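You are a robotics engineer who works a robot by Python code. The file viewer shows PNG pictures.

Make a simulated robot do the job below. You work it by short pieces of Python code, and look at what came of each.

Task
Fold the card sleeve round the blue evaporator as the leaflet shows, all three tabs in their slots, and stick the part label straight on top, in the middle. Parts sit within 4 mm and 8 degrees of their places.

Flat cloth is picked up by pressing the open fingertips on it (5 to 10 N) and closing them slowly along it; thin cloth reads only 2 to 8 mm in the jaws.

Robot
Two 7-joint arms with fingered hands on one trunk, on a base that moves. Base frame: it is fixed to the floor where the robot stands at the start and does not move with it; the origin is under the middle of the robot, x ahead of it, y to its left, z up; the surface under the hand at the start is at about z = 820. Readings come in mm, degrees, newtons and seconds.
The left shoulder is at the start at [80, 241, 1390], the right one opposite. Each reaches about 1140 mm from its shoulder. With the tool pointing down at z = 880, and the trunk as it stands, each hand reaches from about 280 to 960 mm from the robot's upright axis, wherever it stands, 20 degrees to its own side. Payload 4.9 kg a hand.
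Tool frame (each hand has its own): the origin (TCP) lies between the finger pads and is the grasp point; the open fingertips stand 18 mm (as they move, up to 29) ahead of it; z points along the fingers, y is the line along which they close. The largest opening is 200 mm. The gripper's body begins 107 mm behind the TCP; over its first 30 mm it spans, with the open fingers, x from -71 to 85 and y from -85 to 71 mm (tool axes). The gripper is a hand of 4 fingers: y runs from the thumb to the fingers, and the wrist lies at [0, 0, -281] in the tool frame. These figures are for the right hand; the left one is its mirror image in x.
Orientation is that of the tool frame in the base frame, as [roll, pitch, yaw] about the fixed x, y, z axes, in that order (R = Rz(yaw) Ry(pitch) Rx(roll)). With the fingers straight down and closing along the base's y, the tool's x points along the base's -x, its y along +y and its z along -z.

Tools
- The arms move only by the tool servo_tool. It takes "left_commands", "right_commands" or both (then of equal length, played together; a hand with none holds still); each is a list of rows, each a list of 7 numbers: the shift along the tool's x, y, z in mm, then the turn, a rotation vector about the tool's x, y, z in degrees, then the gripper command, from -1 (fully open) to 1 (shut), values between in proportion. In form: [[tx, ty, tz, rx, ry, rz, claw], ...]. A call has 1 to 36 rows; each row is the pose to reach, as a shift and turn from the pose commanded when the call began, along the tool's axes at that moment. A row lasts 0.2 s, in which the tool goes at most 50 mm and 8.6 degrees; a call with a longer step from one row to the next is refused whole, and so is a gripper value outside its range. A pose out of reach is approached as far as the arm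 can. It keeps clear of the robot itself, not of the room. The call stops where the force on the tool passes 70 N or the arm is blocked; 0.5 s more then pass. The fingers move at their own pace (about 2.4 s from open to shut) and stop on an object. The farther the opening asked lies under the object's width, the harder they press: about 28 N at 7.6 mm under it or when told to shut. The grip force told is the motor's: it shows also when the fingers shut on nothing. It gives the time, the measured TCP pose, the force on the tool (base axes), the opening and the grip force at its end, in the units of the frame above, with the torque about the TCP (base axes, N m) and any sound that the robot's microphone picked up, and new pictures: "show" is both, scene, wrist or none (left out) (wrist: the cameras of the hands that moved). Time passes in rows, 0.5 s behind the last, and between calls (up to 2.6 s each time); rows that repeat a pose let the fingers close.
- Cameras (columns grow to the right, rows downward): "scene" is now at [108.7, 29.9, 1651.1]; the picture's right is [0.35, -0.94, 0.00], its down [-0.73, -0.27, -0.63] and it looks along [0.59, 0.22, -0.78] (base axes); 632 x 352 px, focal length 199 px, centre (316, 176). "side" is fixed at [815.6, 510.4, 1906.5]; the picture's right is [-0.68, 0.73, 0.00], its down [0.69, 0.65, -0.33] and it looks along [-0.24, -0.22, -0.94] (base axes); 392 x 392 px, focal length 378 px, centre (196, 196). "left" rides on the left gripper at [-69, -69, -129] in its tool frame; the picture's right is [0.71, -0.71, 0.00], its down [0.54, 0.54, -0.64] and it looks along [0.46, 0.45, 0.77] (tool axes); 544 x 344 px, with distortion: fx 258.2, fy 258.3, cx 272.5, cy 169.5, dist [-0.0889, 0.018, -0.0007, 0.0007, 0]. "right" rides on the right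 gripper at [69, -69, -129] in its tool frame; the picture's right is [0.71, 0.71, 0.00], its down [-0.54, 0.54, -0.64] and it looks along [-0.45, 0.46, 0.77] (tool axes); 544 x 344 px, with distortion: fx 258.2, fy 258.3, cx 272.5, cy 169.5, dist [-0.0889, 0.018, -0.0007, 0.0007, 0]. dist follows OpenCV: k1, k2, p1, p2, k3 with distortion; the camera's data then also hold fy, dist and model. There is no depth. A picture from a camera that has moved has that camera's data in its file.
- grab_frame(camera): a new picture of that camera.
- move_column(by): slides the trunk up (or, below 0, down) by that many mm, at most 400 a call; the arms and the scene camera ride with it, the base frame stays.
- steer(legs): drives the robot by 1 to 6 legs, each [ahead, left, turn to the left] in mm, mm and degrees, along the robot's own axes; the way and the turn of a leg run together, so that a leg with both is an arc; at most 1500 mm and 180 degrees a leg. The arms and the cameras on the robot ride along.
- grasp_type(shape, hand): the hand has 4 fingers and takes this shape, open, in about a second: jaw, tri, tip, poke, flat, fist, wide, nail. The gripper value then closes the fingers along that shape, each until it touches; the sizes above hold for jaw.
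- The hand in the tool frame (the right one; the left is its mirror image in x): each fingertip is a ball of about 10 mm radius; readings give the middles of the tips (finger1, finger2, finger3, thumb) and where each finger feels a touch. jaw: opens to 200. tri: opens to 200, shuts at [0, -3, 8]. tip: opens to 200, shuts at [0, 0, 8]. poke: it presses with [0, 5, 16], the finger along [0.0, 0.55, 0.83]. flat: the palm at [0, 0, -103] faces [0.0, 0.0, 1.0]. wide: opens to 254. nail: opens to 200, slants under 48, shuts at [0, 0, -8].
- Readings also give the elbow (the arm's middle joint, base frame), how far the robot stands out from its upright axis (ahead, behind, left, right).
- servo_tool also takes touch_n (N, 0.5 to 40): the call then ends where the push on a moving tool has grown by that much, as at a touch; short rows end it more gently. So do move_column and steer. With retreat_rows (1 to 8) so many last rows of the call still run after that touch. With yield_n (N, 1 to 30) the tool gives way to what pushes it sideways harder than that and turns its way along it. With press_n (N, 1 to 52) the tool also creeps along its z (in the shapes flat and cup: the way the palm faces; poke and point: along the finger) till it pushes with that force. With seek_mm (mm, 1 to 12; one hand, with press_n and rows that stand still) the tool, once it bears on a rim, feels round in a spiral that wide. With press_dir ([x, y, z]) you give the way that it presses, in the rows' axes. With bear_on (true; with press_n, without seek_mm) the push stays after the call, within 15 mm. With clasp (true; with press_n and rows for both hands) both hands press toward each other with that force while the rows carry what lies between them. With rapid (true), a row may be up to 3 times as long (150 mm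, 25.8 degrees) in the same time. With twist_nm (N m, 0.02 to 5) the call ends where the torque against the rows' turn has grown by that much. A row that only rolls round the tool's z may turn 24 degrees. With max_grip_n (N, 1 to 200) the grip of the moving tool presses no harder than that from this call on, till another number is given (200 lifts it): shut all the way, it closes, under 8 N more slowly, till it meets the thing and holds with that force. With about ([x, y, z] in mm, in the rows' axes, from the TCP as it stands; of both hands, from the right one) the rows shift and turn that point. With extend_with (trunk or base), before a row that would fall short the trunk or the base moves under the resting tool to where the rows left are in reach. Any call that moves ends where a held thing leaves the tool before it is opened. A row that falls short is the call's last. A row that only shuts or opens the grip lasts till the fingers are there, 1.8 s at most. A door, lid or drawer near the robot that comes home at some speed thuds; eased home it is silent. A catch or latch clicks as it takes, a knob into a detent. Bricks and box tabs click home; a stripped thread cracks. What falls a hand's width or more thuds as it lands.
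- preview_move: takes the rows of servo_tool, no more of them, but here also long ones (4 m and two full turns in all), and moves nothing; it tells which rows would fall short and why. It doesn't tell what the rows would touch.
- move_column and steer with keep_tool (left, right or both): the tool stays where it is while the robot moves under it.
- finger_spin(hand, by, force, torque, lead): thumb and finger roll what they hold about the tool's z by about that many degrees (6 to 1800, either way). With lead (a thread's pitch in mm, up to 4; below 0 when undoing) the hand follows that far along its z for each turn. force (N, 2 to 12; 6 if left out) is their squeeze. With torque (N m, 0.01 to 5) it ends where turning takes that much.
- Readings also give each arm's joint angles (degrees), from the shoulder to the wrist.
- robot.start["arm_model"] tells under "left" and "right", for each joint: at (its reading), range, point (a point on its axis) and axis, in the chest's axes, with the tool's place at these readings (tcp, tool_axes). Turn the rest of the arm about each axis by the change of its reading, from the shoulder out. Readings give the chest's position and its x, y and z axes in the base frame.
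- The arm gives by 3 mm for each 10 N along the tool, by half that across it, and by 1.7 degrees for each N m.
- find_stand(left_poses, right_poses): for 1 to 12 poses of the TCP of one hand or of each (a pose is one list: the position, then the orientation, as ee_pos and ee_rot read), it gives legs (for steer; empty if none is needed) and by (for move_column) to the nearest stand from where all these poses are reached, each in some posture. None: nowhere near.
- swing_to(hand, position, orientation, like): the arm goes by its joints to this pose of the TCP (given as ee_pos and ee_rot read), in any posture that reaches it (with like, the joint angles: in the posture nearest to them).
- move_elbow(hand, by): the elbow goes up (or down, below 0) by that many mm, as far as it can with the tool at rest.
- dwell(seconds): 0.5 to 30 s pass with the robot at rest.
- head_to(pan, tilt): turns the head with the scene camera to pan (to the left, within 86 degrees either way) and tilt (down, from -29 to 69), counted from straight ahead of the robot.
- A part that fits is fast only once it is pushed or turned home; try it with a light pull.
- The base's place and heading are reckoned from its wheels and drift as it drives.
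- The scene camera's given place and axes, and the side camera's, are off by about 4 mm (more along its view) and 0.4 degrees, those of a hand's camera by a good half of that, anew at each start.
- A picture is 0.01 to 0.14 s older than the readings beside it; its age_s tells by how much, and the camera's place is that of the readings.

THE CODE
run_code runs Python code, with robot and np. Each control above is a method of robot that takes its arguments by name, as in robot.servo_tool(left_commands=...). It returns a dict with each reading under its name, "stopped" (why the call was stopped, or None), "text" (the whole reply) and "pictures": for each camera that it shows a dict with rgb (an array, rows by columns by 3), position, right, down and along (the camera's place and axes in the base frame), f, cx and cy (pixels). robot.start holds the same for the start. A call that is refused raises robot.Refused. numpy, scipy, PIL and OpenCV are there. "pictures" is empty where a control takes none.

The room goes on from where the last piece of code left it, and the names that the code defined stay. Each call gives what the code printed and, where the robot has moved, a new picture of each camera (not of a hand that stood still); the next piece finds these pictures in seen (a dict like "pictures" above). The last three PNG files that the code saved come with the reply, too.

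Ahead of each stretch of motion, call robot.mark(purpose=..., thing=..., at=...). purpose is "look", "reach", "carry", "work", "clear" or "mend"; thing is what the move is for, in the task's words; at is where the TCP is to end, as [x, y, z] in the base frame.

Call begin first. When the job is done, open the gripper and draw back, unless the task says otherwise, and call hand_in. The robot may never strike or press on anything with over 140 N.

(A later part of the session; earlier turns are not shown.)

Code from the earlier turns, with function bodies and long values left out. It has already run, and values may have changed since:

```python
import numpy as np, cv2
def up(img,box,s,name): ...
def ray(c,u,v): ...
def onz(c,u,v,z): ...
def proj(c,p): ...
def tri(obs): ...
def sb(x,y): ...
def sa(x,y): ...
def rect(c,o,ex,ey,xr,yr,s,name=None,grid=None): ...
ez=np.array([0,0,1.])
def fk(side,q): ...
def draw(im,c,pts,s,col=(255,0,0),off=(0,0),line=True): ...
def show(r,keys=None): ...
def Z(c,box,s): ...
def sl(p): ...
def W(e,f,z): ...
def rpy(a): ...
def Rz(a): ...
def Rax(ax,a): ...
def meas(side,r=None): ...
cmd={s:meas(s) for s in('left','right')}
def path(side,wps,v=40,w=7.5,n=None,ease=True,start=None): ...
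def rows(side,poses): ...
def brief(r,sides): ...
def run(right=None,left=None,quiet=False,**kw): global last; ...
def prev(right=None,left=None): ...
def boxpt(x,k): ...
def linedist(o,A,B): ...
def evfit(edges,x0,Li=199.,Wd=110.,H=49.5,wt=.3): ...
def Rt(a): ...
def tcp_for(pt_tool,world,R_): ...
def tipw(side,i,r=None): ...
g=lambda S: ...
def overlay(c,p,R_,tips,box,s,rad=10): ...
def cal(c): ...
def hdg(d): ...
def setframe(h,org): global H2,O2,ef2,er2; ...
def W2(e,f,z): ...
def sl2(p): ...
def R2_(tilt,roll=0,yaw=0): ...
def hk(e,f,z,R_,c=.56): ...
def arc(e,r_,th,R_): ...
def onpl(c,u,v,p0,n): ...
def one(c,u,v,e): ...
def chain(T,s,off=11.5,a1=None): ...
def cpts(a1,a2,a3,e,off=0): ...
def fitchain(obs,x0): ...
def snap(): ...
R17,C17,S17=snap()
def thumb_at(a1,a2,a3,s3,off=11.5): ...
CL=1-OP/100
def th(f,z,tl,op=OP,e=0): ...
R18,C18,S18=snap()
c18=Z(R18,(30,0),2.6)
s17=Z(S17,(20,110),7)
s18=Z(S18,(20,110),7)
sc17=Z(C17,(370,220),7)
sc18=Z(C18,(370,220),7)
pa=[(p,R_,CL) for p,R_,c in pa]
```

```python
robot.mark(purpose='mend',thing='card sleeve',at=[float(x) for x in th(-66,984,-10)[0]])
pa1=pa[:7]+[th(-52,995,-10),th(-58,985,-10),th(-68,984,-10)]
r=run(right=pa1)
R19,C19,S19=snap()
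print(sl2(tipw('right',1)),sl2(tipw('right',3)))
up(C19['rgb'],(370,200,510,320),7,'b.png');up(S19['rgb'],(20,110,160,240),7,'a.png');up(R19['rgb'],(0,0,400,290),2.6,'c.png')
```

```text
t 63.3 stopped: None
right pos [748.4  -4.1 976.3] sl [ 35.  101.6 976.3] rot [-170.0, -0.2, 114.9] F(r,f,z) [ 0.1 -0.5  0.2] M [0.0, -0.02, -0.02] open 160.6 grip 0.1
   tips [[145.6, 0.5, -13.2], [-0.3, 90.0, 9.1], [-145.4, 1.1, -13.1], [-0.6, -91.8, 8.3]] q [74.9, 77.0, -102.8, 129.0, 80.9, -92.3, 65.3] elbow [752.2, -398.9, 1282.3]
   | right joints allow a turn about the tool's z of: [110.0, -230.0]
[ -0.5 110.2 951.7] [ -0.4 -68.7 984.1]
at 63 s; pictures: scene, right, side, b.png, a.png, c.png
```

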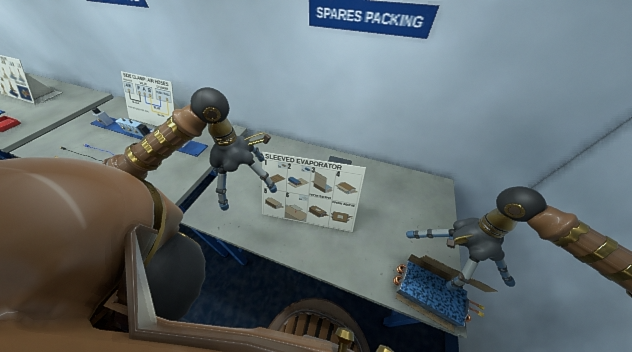

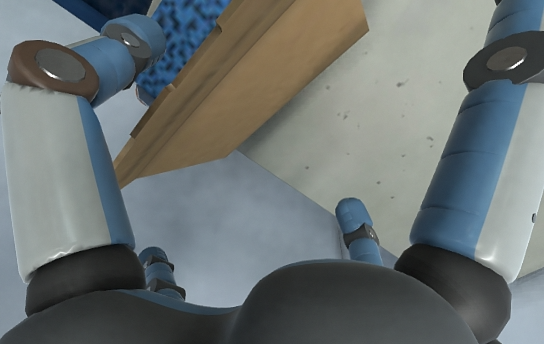

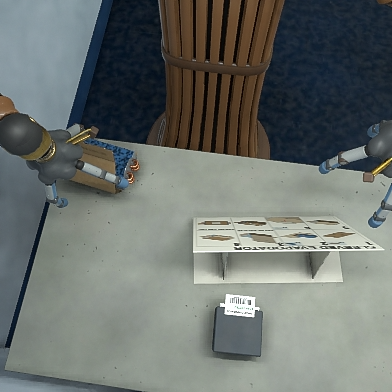

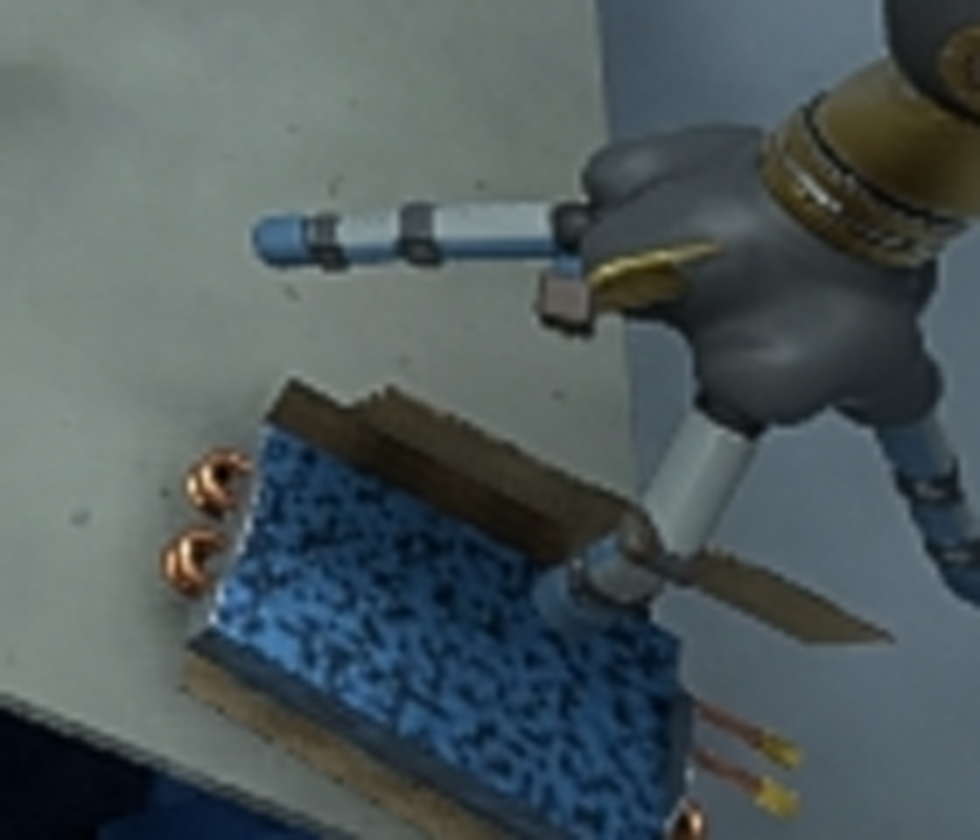

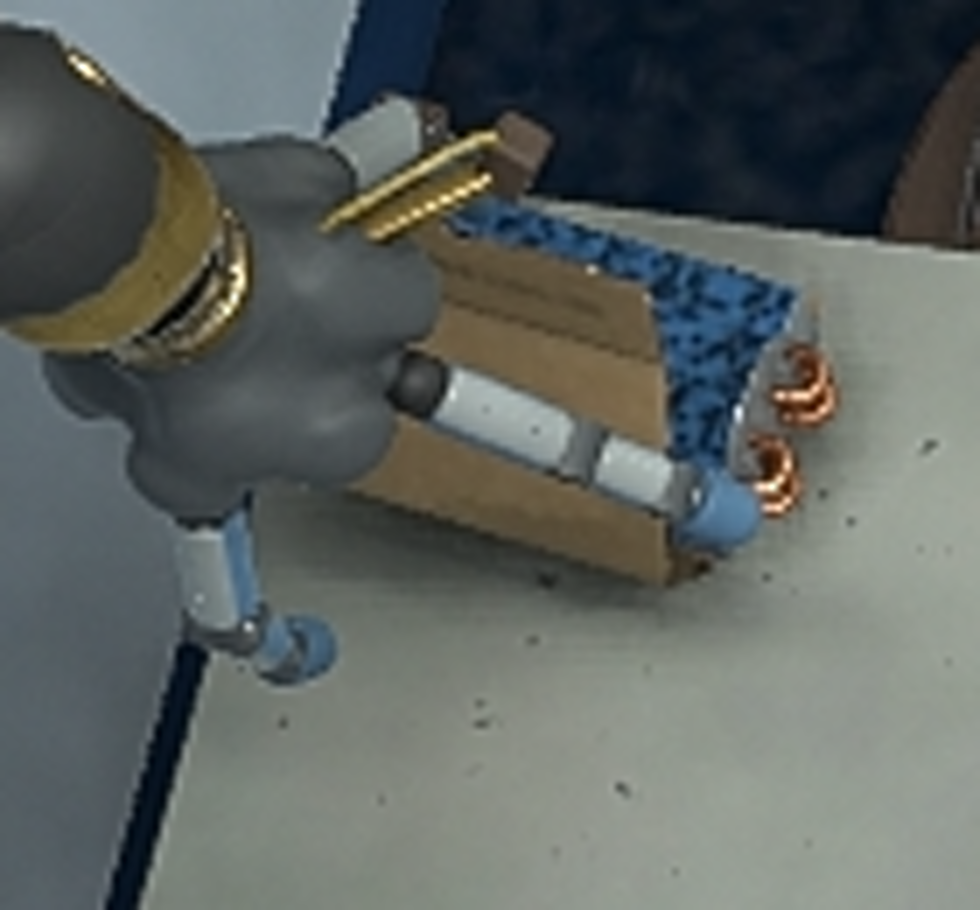

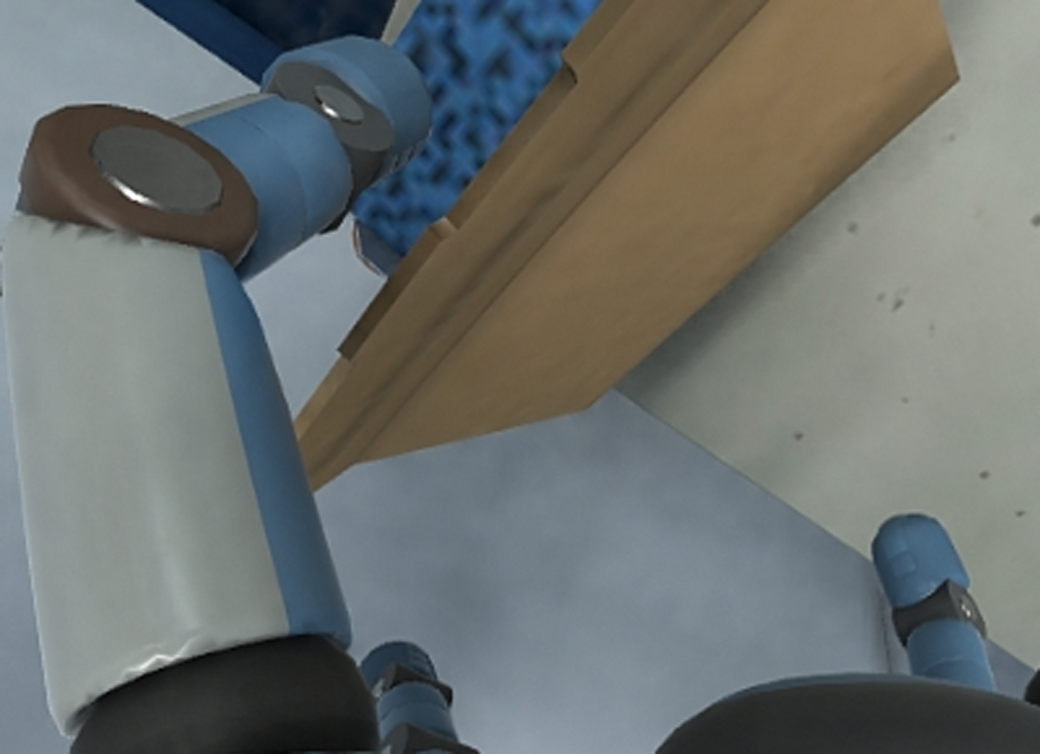

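```python
c19=Z(R19,(0,0),2.6);s19=Z(S19,(20,110),7);sc19=Z(C19,(370,200),7)
x,res=fitchain([((0,1,-1.5),c19(585,410)),((0,-1,-1.5),c19(959,77)),((1,1,-1.5),c19(352,464))],[65,50,-19,0,0,0]);print(x,res)
print(one(*c19(585,410),95),one(*c19(959,77),-95),one(*c19(352,464),95),'tab',one(*c19(456,228),15),one(*c19(576,82),-15),one(*c19(347,359),46))
print([one(*s19(*uv),-98) for uv in((668,585),(662,362),(648,293))])
print([one(*sc19(*uv),e) for uv,e in(((293,380),-95),((893,638),95),((815,644),95))])
up(R19['rgb'],(100,0,260,200),5,'a.png')
```

```text
[  64.6   52.8 -608.2    0.3    1.1   -0.2] [ 1.  -1.  -0.3  0.3 -0.5  0.3  0.1  0.3 -0.1]
[ 95.   25.1 874. ] [-95.   26.4 870. ] [ 95.  -28.5 976.3] tab [ 15.  -44.9 972.9] [-15.  -52.9 920.6] [ 46.  -42.7 996.1]
[array([-98. ,  22.4, 863.7]), array([-98. , -31.4, 975.6]), array([ -98. ,  -40.6, 1018. ])]
[array([-95. ,  28.9, 861.3]), array([  95. ,  -35.8, 1021.4]), array([ 95. , -29.6, 974.5])]
at 63 s; pictures: a.png
```

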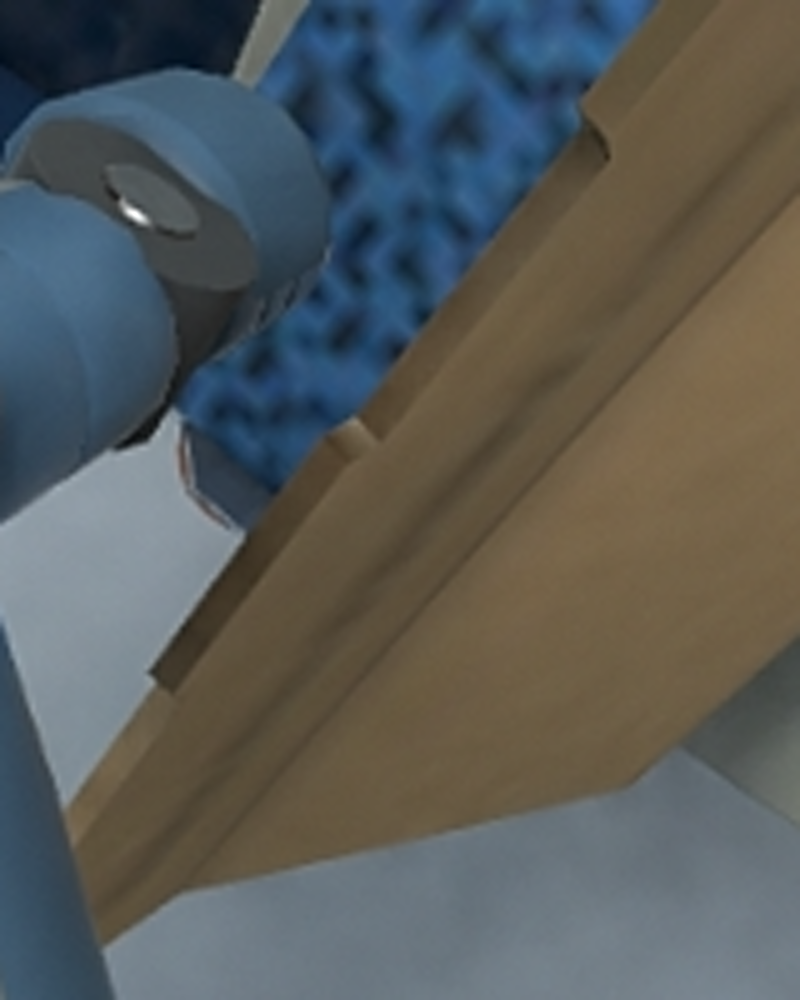

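```python
print(thumb_at(64.6,52.8,-19,27),cpts(64.6,52.8,-19,0))
pa=path('right',[th(-74,1030,-12),th(-62,1064,-14),th(-22,1070,-15),th(6,1048,-15),th(2,1014,-15),th(-16,1004,-15)],v=26,w=6)
pa=[(p,R_,CL) for p,R_,c in pa]
for p,R_,c in pa: print(sl2(p),*[sl2(p+R_.apply(t)) for t in([0,-91,8],[0,91,8])])
robot.mark(purpose='mend',thing='card sleeve',at=[float(x) for x in pa[-1][0]])
r=run(right=pa)
R20,C20,S20=snap()
print(sl2(tipw('right',1)),sl2(tipw('right',3)))
up(C20['rgb'],(370,180,530,320),6,'b.png');up(R20['rgb'],(0,0,400,290),2.6,'c.png')
```

```text
(np.float64(-23.279752209432193), np.float64(1004.3359643720453)) [(0, np.float64(23.591432337173035), np.float64(871.1834411074815)), (0, np.float64(-30.71214226732145), np.float64(975.9456565535768)), (0, np.float64(-38.45454278112926), np.float64(1028.3770902006152))]
[  0.   18.9 989.1] [  0. -72. 998.] [  0.  106.9 964.5]
[   0.    16.7 1014.5] [   0.   -74.  1025.3] [  0.  104.1 988.1]
[   0.    22.4 1042.5] [   0.   -68.  1055.6] [   0.   109.2 1013.8]
[  -0.    39.9 1052.2] [  -0.   -50.3 1067. ] [  -0.   126.  1021.9]
[   0.    68.  1054.2] [  -0.  -22. 1070.] [   0.   153.8 1022.9]
[  -0.    92.5 1040.1] [  -0.     2.5 1056. ] [  -0.   178.3 1008.9]
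[   0.    95.  1015.8] [   0.     5.1 1031.6] [  0.  180.9 984.5]
[  0.   87.7 993.7] [  -0.    -2.2 1009.5] [  0.  173.6 962.4]
[  0.   74.  988.2] [  -0.  -16. 1004.] [  0.  159.8 956.9]
t 65.4 stopped: None
right pos [797.   17.6 987.9] sl [ 53.2 151.6 987.9] rot [-165.1, -0.2, 114.8] F(r,f,z) [-0.8 -0.1  0.3] M [-0.01, 0.01, 0.0] open 160.6 grip 0.0
   tips [[145.6, 0.5, -13.2], [-0.3, 90.0, 9.1], [-145.4, 1.1, -13.1], [-0.6, -91.8, 8.3]] q [68.8, 78.2, -99.3, 117.5, 88.0, -94.6, 59.8] elbow [780.4, -361.6, 1288.8]
   | right joints allow a turn about the tool's z of: [110.0, -230.0]
[  0.5 161.  956. ] [   0.4  -14.4 1003.5]
at 65 s; pictures: scene, right, side, b.png, c.png
```

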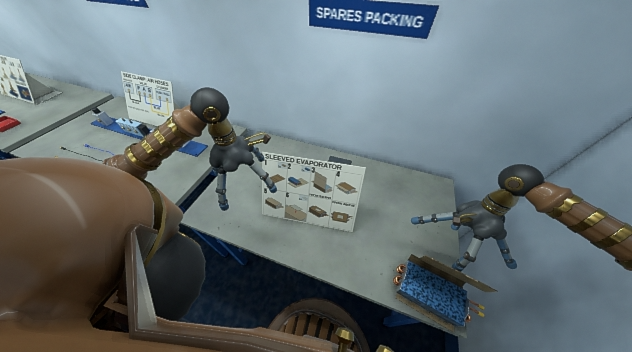

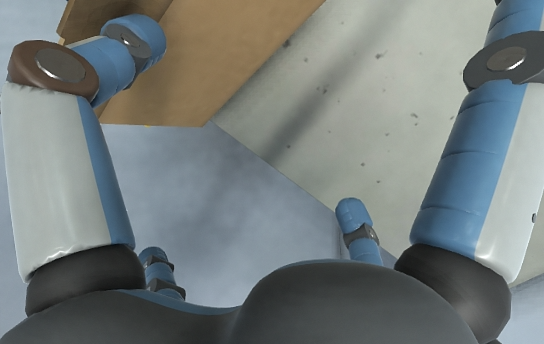

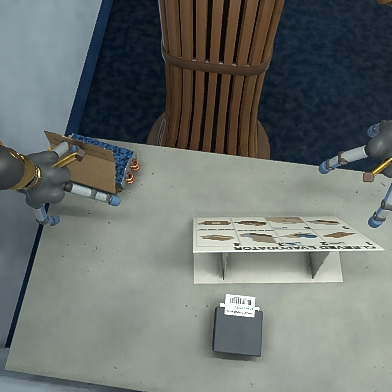

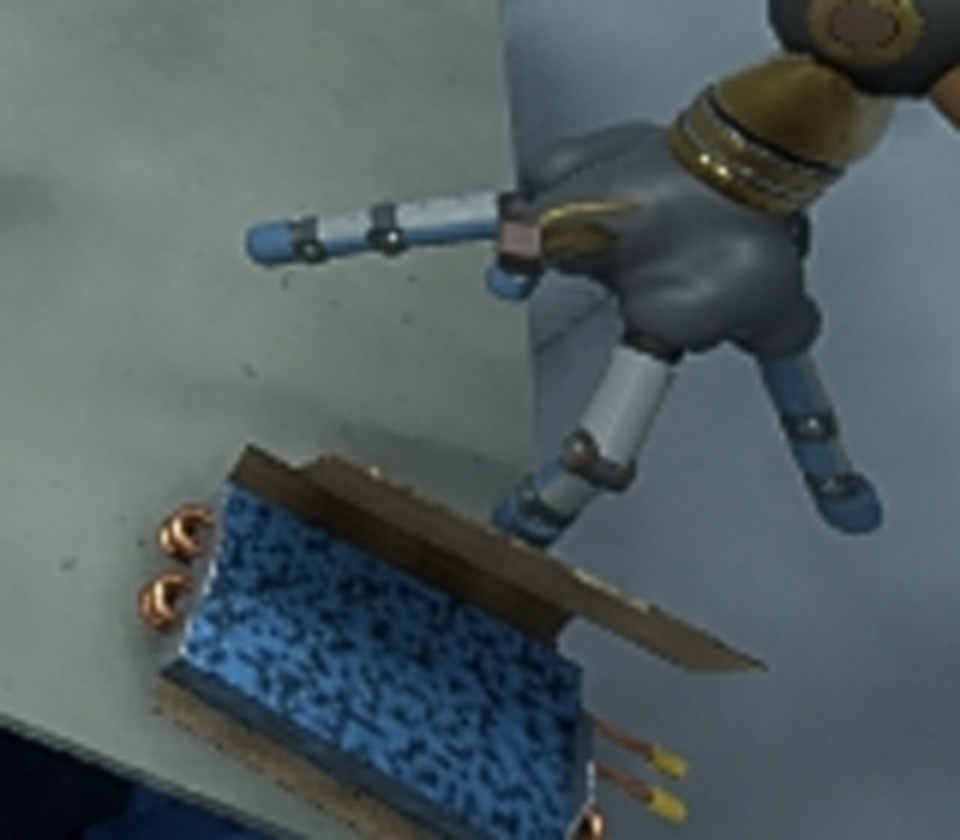

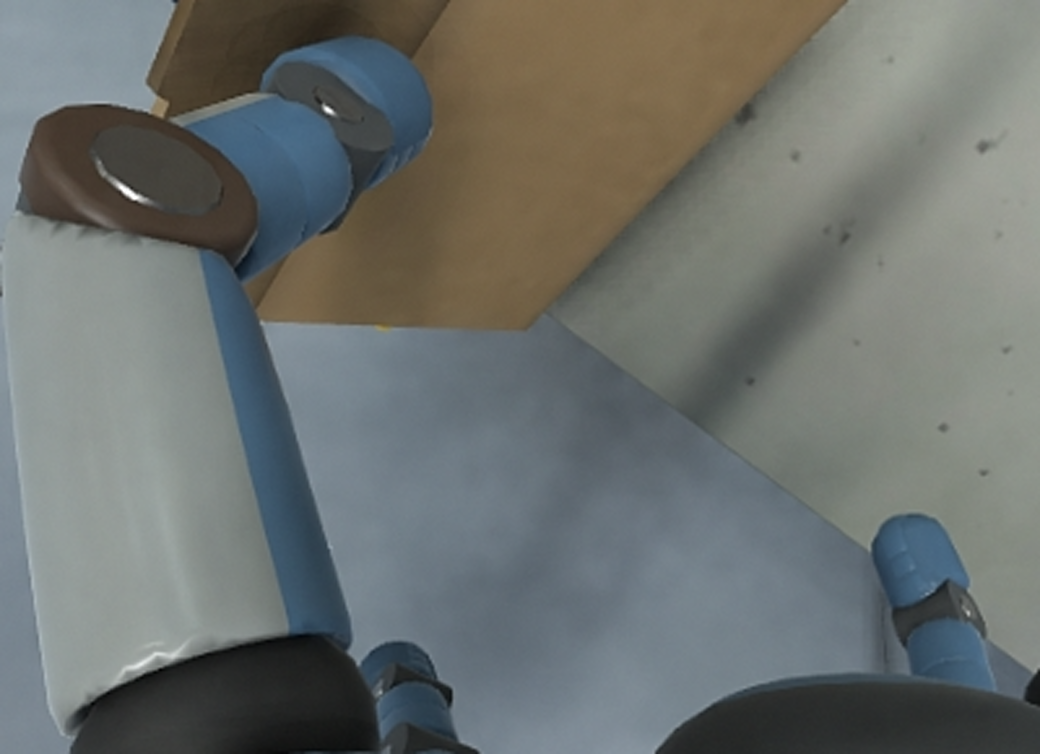

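```python
pa=[]
for k in np.r_[0.0,np.linspace(0.05,1,15)]:
    d=k*63;a1=min(64.6+d/2,88);a2=117.4+d-a1
    f_,z_=thumb_at(a1,a2,-19+9*k,28+8*k);pa.append(th(f_,z_,-15+16*k))
robot.mark(purpose='work',thing='card sleeve',at=[float(x) for x in pa[-1][0]])
r=run(right=pa+[pa[-1]]*2)
R21,C21,S21=snap()
print(sl2(tipw('right',1)),sl2(tipw('right',3)))
up(C21['rgb'],(370,220,510,340),7,'b.png');up(S21['rgb'],(20,110,160,240),7,'a.png');up(R21['rgb'],(30,0,480,290),2.6,'c.png')
```

```text
t 69.1 stopped: None
right pos [675.3 -39.  904. ] sl [  9.3  24.8 904. ] rot [179.2, -0.3, 114.9] F(r,f,z) [0.1 0.  0.7] M [-0.06, 0.04, -0.01] open 161.7 grip 0.0
   tips [[145.6, 0.5, -13.2], [-0.3, 90.0, 9.1], [-145.4, 1.1, -13.1], [-0.2, -90.8, 6.9]] q [85.6, 73.1, -121.1, 142.5, 54.4, -85.3, 72.5] elbow [688.8, -453.0, 1237.8]
   | left_mean force: [0.34, 0.31, 0.09]
   | right_mean force: [0.48, 0.15, 0.16]
   | right_touch: [-, -, -, [-4.6, -97.0, 16.9]]
   | right joints allow a turn about the tool's z of: [120.0, -280.0]
[  0.3  32.3 896.2] [  -0.1 -148.5  895.8]
at 69 s; pictures: scene, right, side, b.png, a.png, c.png
```

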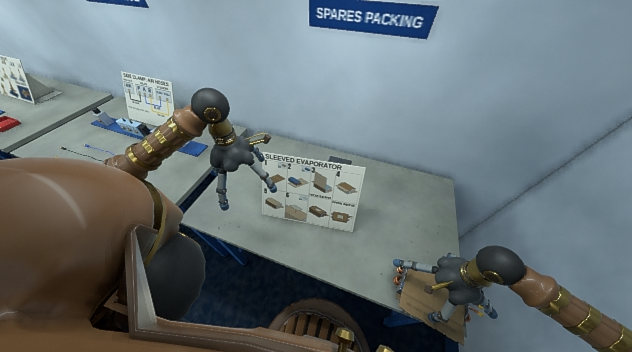

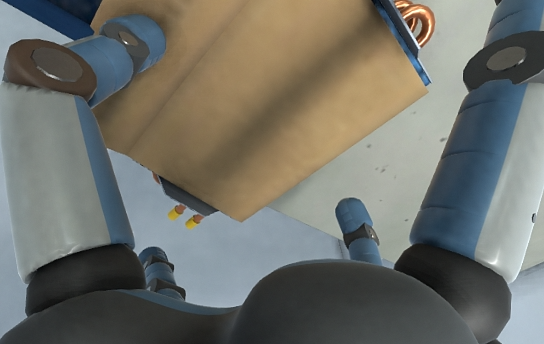

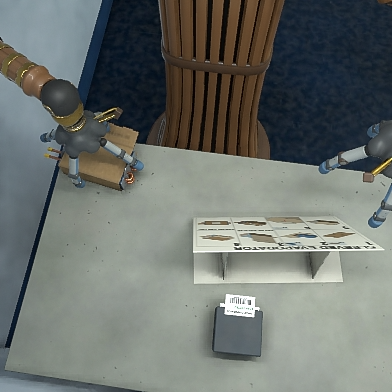

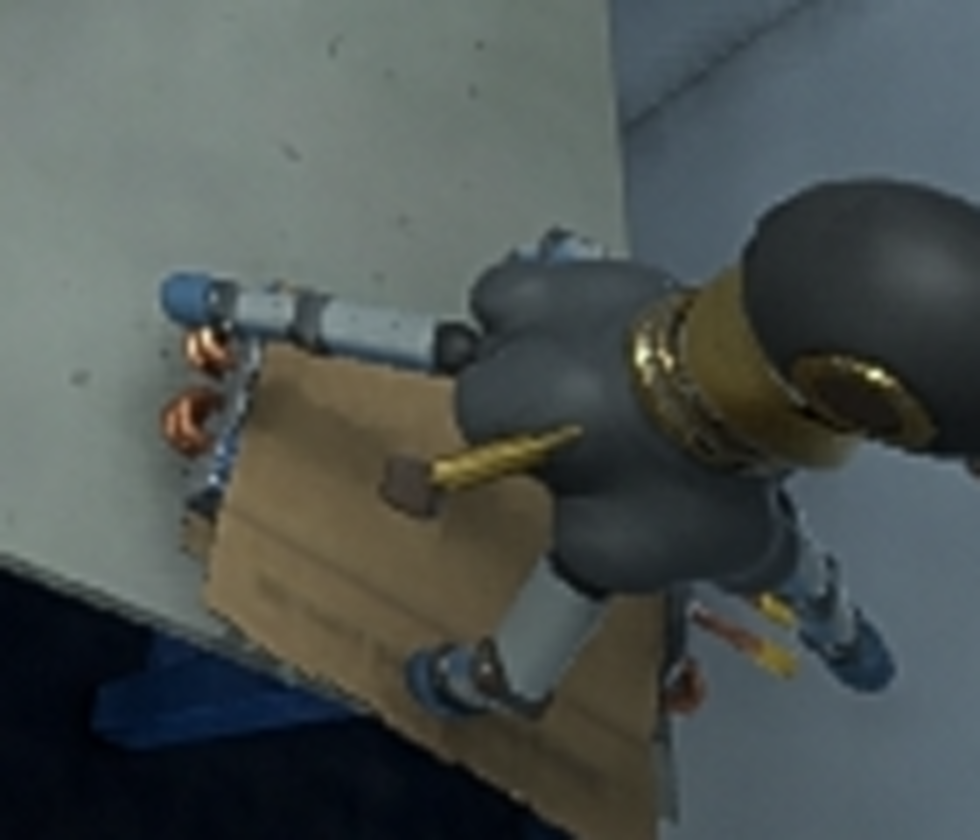

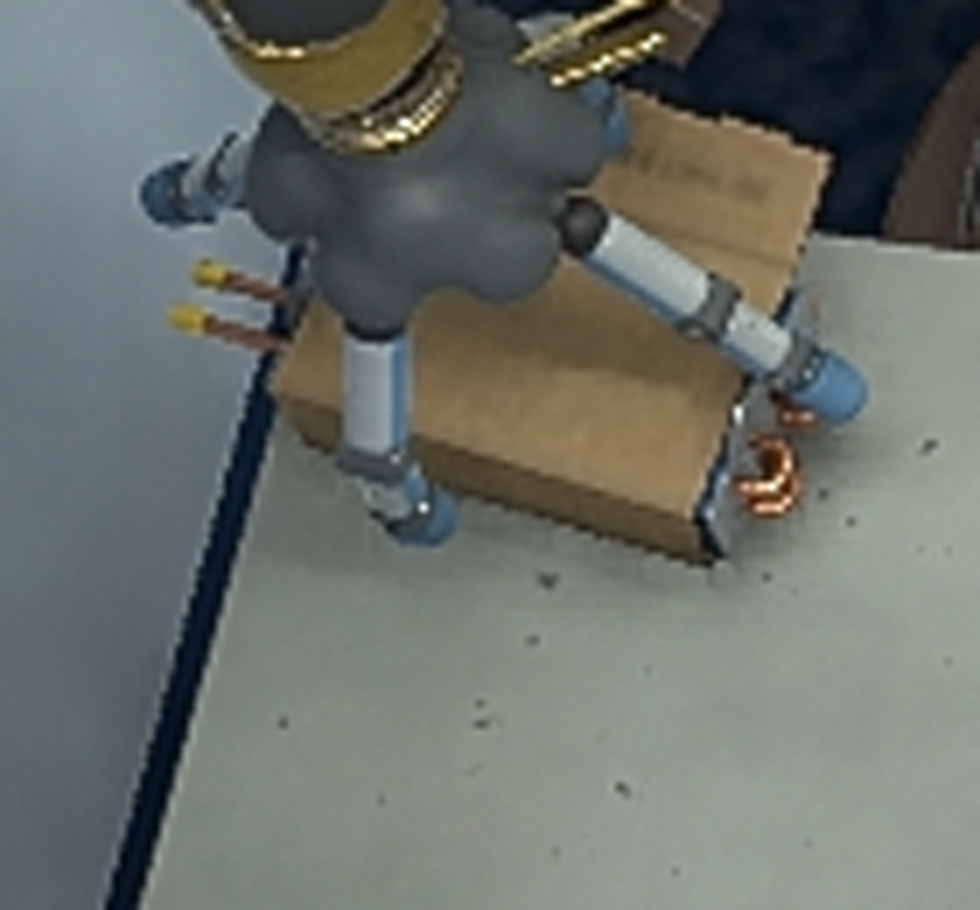

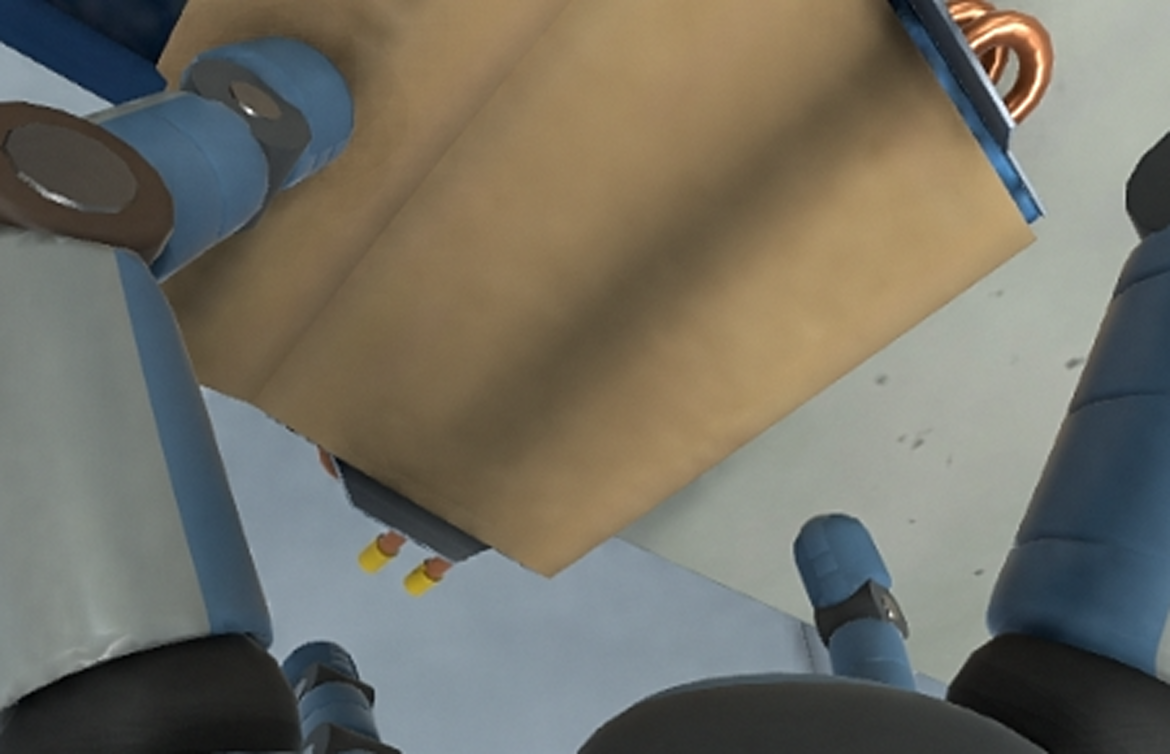

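```python
c21=Z(R21,(30,0),2.6)
print('back corners',sl2(onz(*c21(552,577),877.5)),sl2(onz(*c21(1035,239),877.5)))
print('right edge',one(*c21(552,577),95),one(*c21(252,403),95),one(*c21(201,385),95))
print('crease3',sl2(onz(*c21(570,0),877)),sl2(onz(*c21(252,403),877)),'evap BL',sl2(onz(*c21(1045,214),872.5)))
p,R_=meas('right');print(sl2(p+R_.apply([-4.6,-97,16.9])))
```

```text
back corners [ 92.6  -5.3 877.5] [-94.8  -4.6 877.5]
right edge [ 95.   -3.5 875.2] [  95.  -122.8  875.6] [  95.  -136.9  879.9]
crease3 [ -49.5 -122.2  877. ] [  93.6 -122.8  877. ] evap BL [-100.6   -5.4  872.5]
[   4.2 -154.6  885.7]
at 69 s; pictures: none, as the robot has not moved
```

```python
def flap(a3,s3,c3=(-121.5,874.5),off=11):
    a=np.radians(a3);return c3[0]-s3*np.cos(a)-off*np.sin(a),c3[1]-s3*np.sin(a)+off*np.cos(a)
pa=[]
for a3,s3,op,tl in((-15,36,162,1),(-12,40,162,1.5),(-5,42,162,2),(3,42,162,2.5),(11,41.5,162,3),(19,40.5,162,3),(27,39.5,156,3),(34,38.5,152,3),(41,37.5,148,3),(48,36.5,144,3),(55,35.5,140,3)):
    pa.append(th(*flap(a3,s3),tl,op))
robot.mark(purpose='work',thing='card sleeve',at=[float(x) for x in pa[-1][0]])
r=run(right=pa+[pa[-1]]*2,max_grip_n=10)
R22,C22,S22=snap()
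print(sl2(tipw('right',1)),sl2(tipw('right',3)))
up(C22['rgb'],(370,220,510,340),7,'b.png');up(S22['rgb'],(20,110,160,240),7,'a.png');up(R22['rgb'],(30,0,480,290),2.6,'c.png')
```

```text
t 72.2 stopped: None
right pos [662.3 -44.1 866.1] sl [  4.   11.9 866.1] rot [177.8, -0.1, 115.0] F(r,f,z) [ 0.5 -1.2  4.5] M [-0.13, 0.26, 0.02] open 140.6 grip 1.2
   tips [[128.6, 0.2, -0.6], [0.2, 78.5, 7.4], [-128.2, -0.2, 0.0], [0.0, -80.0, 8.6]] q [87.3, 70.9, -127.9, 141.3, 46.5, -82.9, 72.7] elbow [673.0, -461.2, 1219.6]
   | left_mean force: [0.09, -0.08, 0.01]
   | right_mean force: [-0.12, -0.72, 5.07]
   | right_touch: [-, [-0.1, 70.3, 9.0], -, [-0.2, -75.3, 13.0]]
   | right joints allow a turn about the tool's z of: [120.0, -280.0]
[ -1.2   7.  861.7] [  -1.  -151.4  854.4]
at 72 s; pictures: scene, right, side, b.png, a.png, c.png
```

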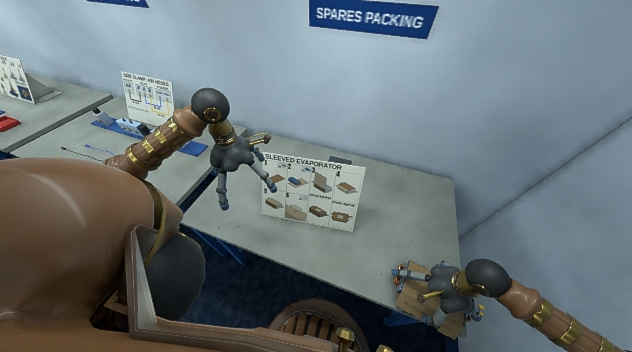

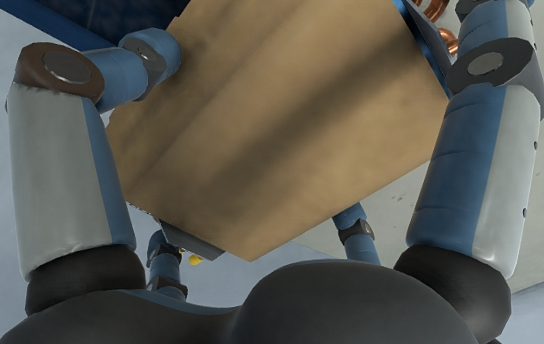

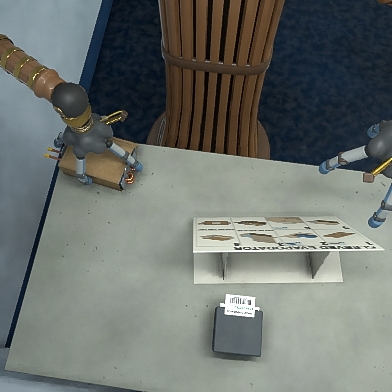

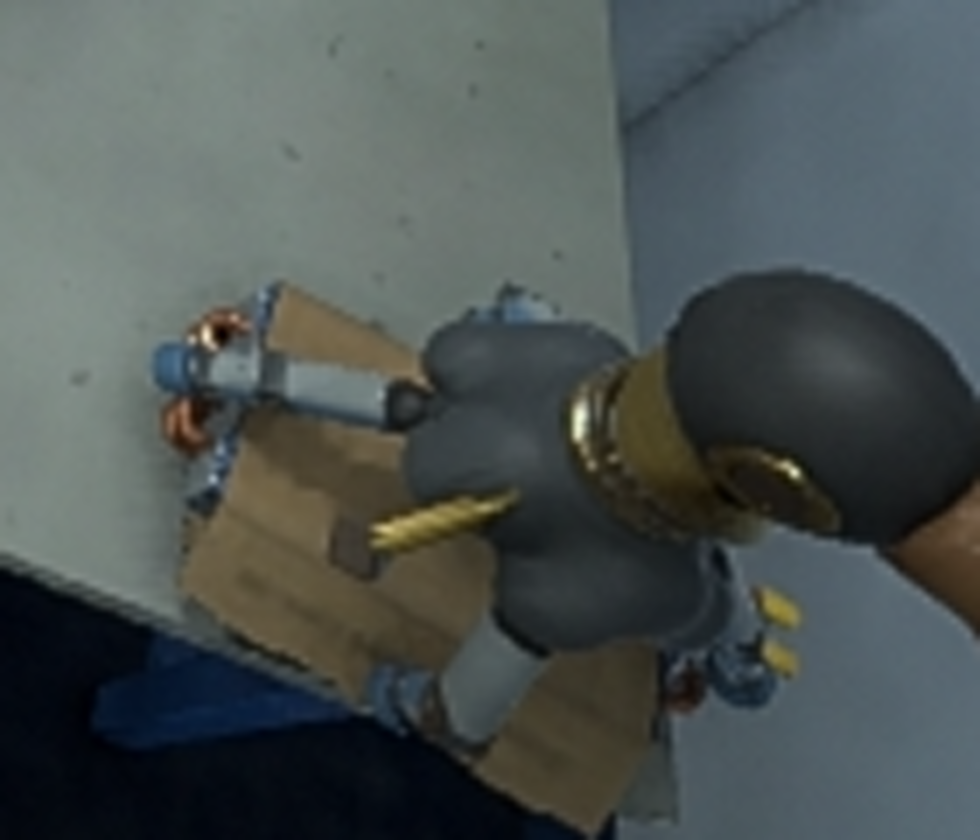

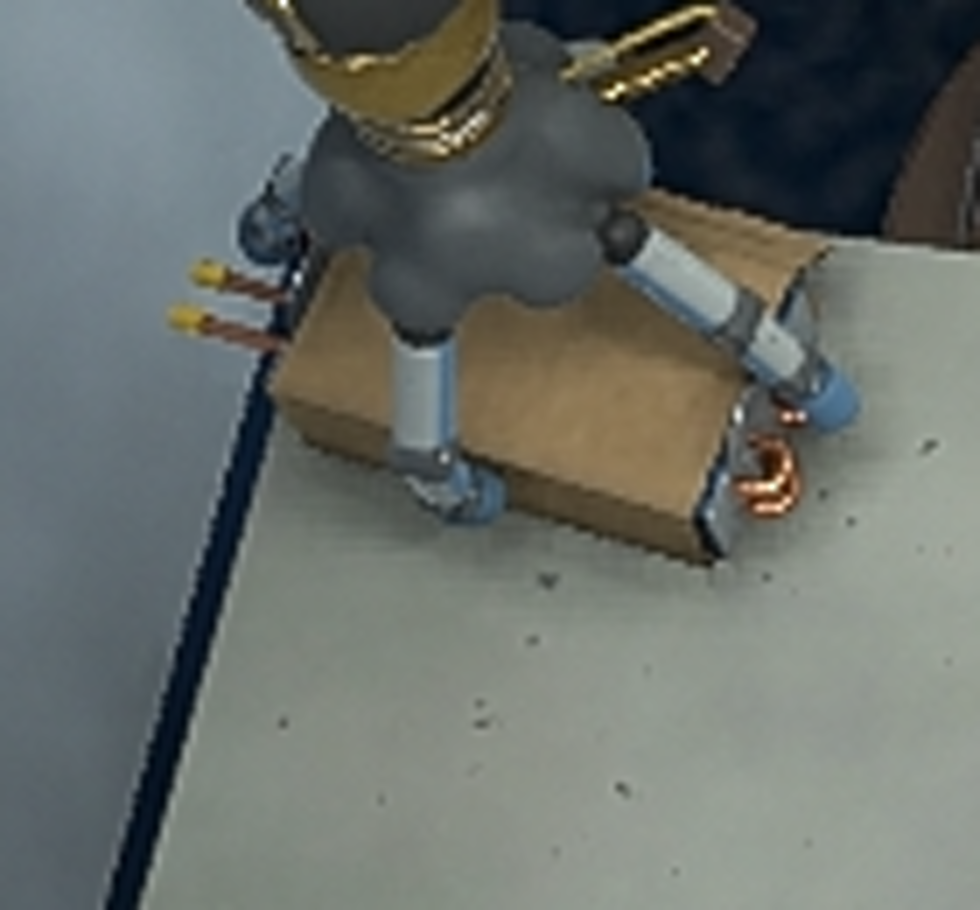

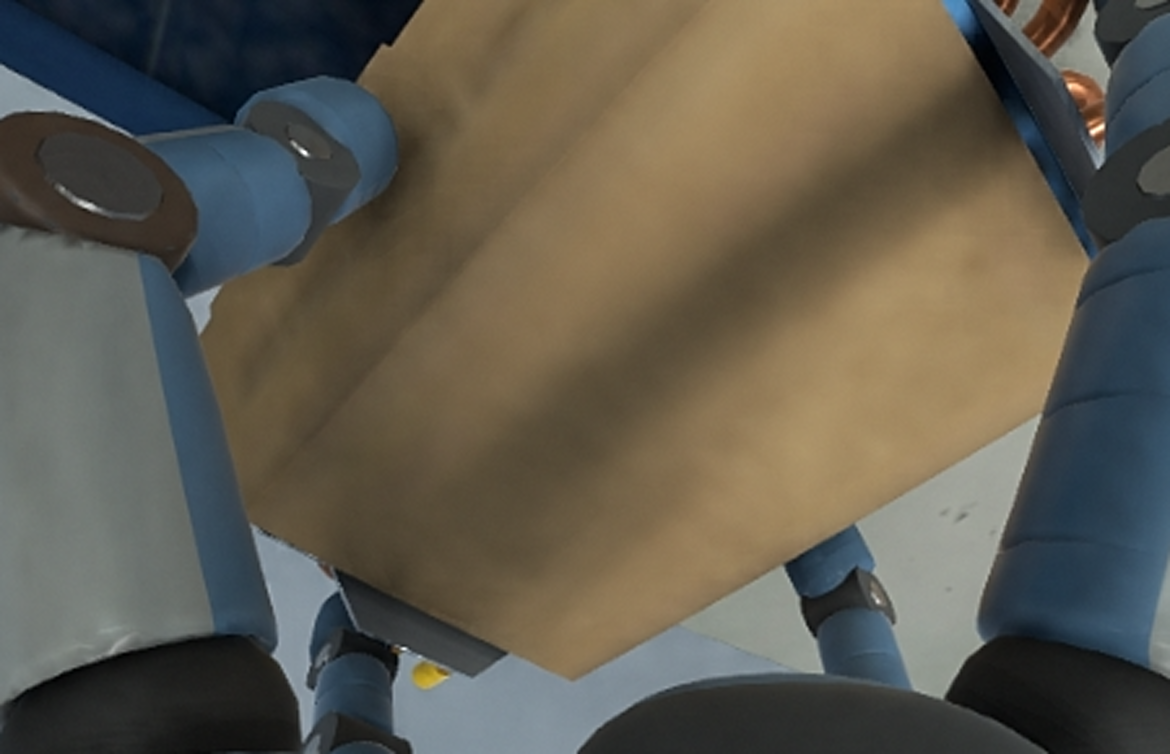

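```python
c22=Z(R22,(30,0),2.6)
print('back',sl2(onz(*c22(573,681),877)),sl2(onz(*c22(1040,412),877)),'crease3',sl2(onz(*c22(715,0),876)),sl2(onz(*c22(255,495),876)))
def oncirc(o,c3,L):
    oo,d=ray(*o);q=sl2(oo);dd=np.array([d@er2,d@ef2,d[2]])
    a=dd[1]**2+dd[2]**2;w=np.array([q[1]-c3[0],q[2]-c3[1]]);b=2*(w@dd[1:]);c=w@w-L*L
    t=(-b+np.sqrt(b*b-4*a*c))/(2*a);p=q+t*dd
    return p,np.degrees(np.arctan2(c3[1]-p[2],c3[0]-p[1]))
for uv,L in(((381,43),56),((391,46),53),((420,0),53),((212,315),53)): print(oncirc(c22(*uv),(-122.5,876),L))
p,R_=meas('right');print(sl2(p+R_.apply([-0.2,-75.3,13])),sl2(p+R_.apply([0,70.3,9])))
sc22=Z(C22,(370,220),7);print(oncirc(sc22(183,590),(-122.5,876),53),oncirc(sc22(592,838),(-122.5,876),53))
```

```text
back [ 95.4  -3.7 877. ] [-70.5  -3.3 877. ] crease3 [ -69.1 -121.1  876. ] [  83.2 -123.6  876. ]
(array([ -14. , -158.7,  833.3]), np.float64(49.750007013839564))
(array([ -15.7, -156.6,  835.4]), np.float64(49.98041963040885))
(array([ -27.3, -157. ,  835.8]), np.float64(49.34760736522242))
(array([  74.8, -156.9,  835.7]), np.float64(49.485151931197294))
[  -0.8 -146.5  850.2] [ -1.   -1.2 859.8]
(array([ -95.5, -157.7,  836.4]), np.float64(48.351027909508595)) (array([  90.2, -159.9,  838.5]), np.float64(45.04510036756157))
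at 72 s; pictures: none, as the robot has not moved
```

```python
p0,r0c=cmd['right'];print(sl2(p0))
pa=[(p0+df*ef2+dz*ez,r0c,1-op/100) for df,dz,op in((1.5,1.8,136),(3.5,3.2,132),(5.5,4,128),(7.5,4,124),(7.5,4,124),(7.5,4,124))]
r=run(right=pa,max_grip_n=14)
R23,C23,S23=snap()
print(sl2(tipw('right',1)),sl2(tipw('right',3)))
up(C23['rgb'],(370,220,510,340),7,'b.png');up(S23['rgb'],(20,110,160,240),7,'a.png');up(R23['rgb'],(30,0,480,290),2.6,'c.png')
```

```text
[  0.  -71.4 863.9]
t 74.1 stopped: None
right pos [669.3 -42.1 868.9] sl [  7.4  18.3 868.9] rot [177.8, -0.1, 114.9] F(r,f,z) [-0.3  1.1 -0.5] M [-0.06, 0.22, 0.02] open 128.2 grip 12.4
   tips [[125.7, 0.1, 1.6], [0.4, 74.0, 7.7], [-126.0, -0.5, 1.4], [-0.2, -73.2, 8.9]] q [86.7, 71.0, -126.7, 140.7, 47.5, -83.1, 72.4] elbow [676.3, -455.1, 1220.1]
   | left_mean force: [-0.1, -0.27, -0.3]
   | right_mean force: [-0.41, -0.71, 0.0]
   | right_touch: [-, [-0.6, 67.4, 8.1], -, [-0.7, -67.5, 11.4]]
   | right joints allow a turn about the tool's z of: [120.0, -280.0]
[ -0.1   9.7 864. ] [   0.2 -137.4  857.2]
at 74 s; pictures: scene, right, side, b.png, a.png, c.png
```

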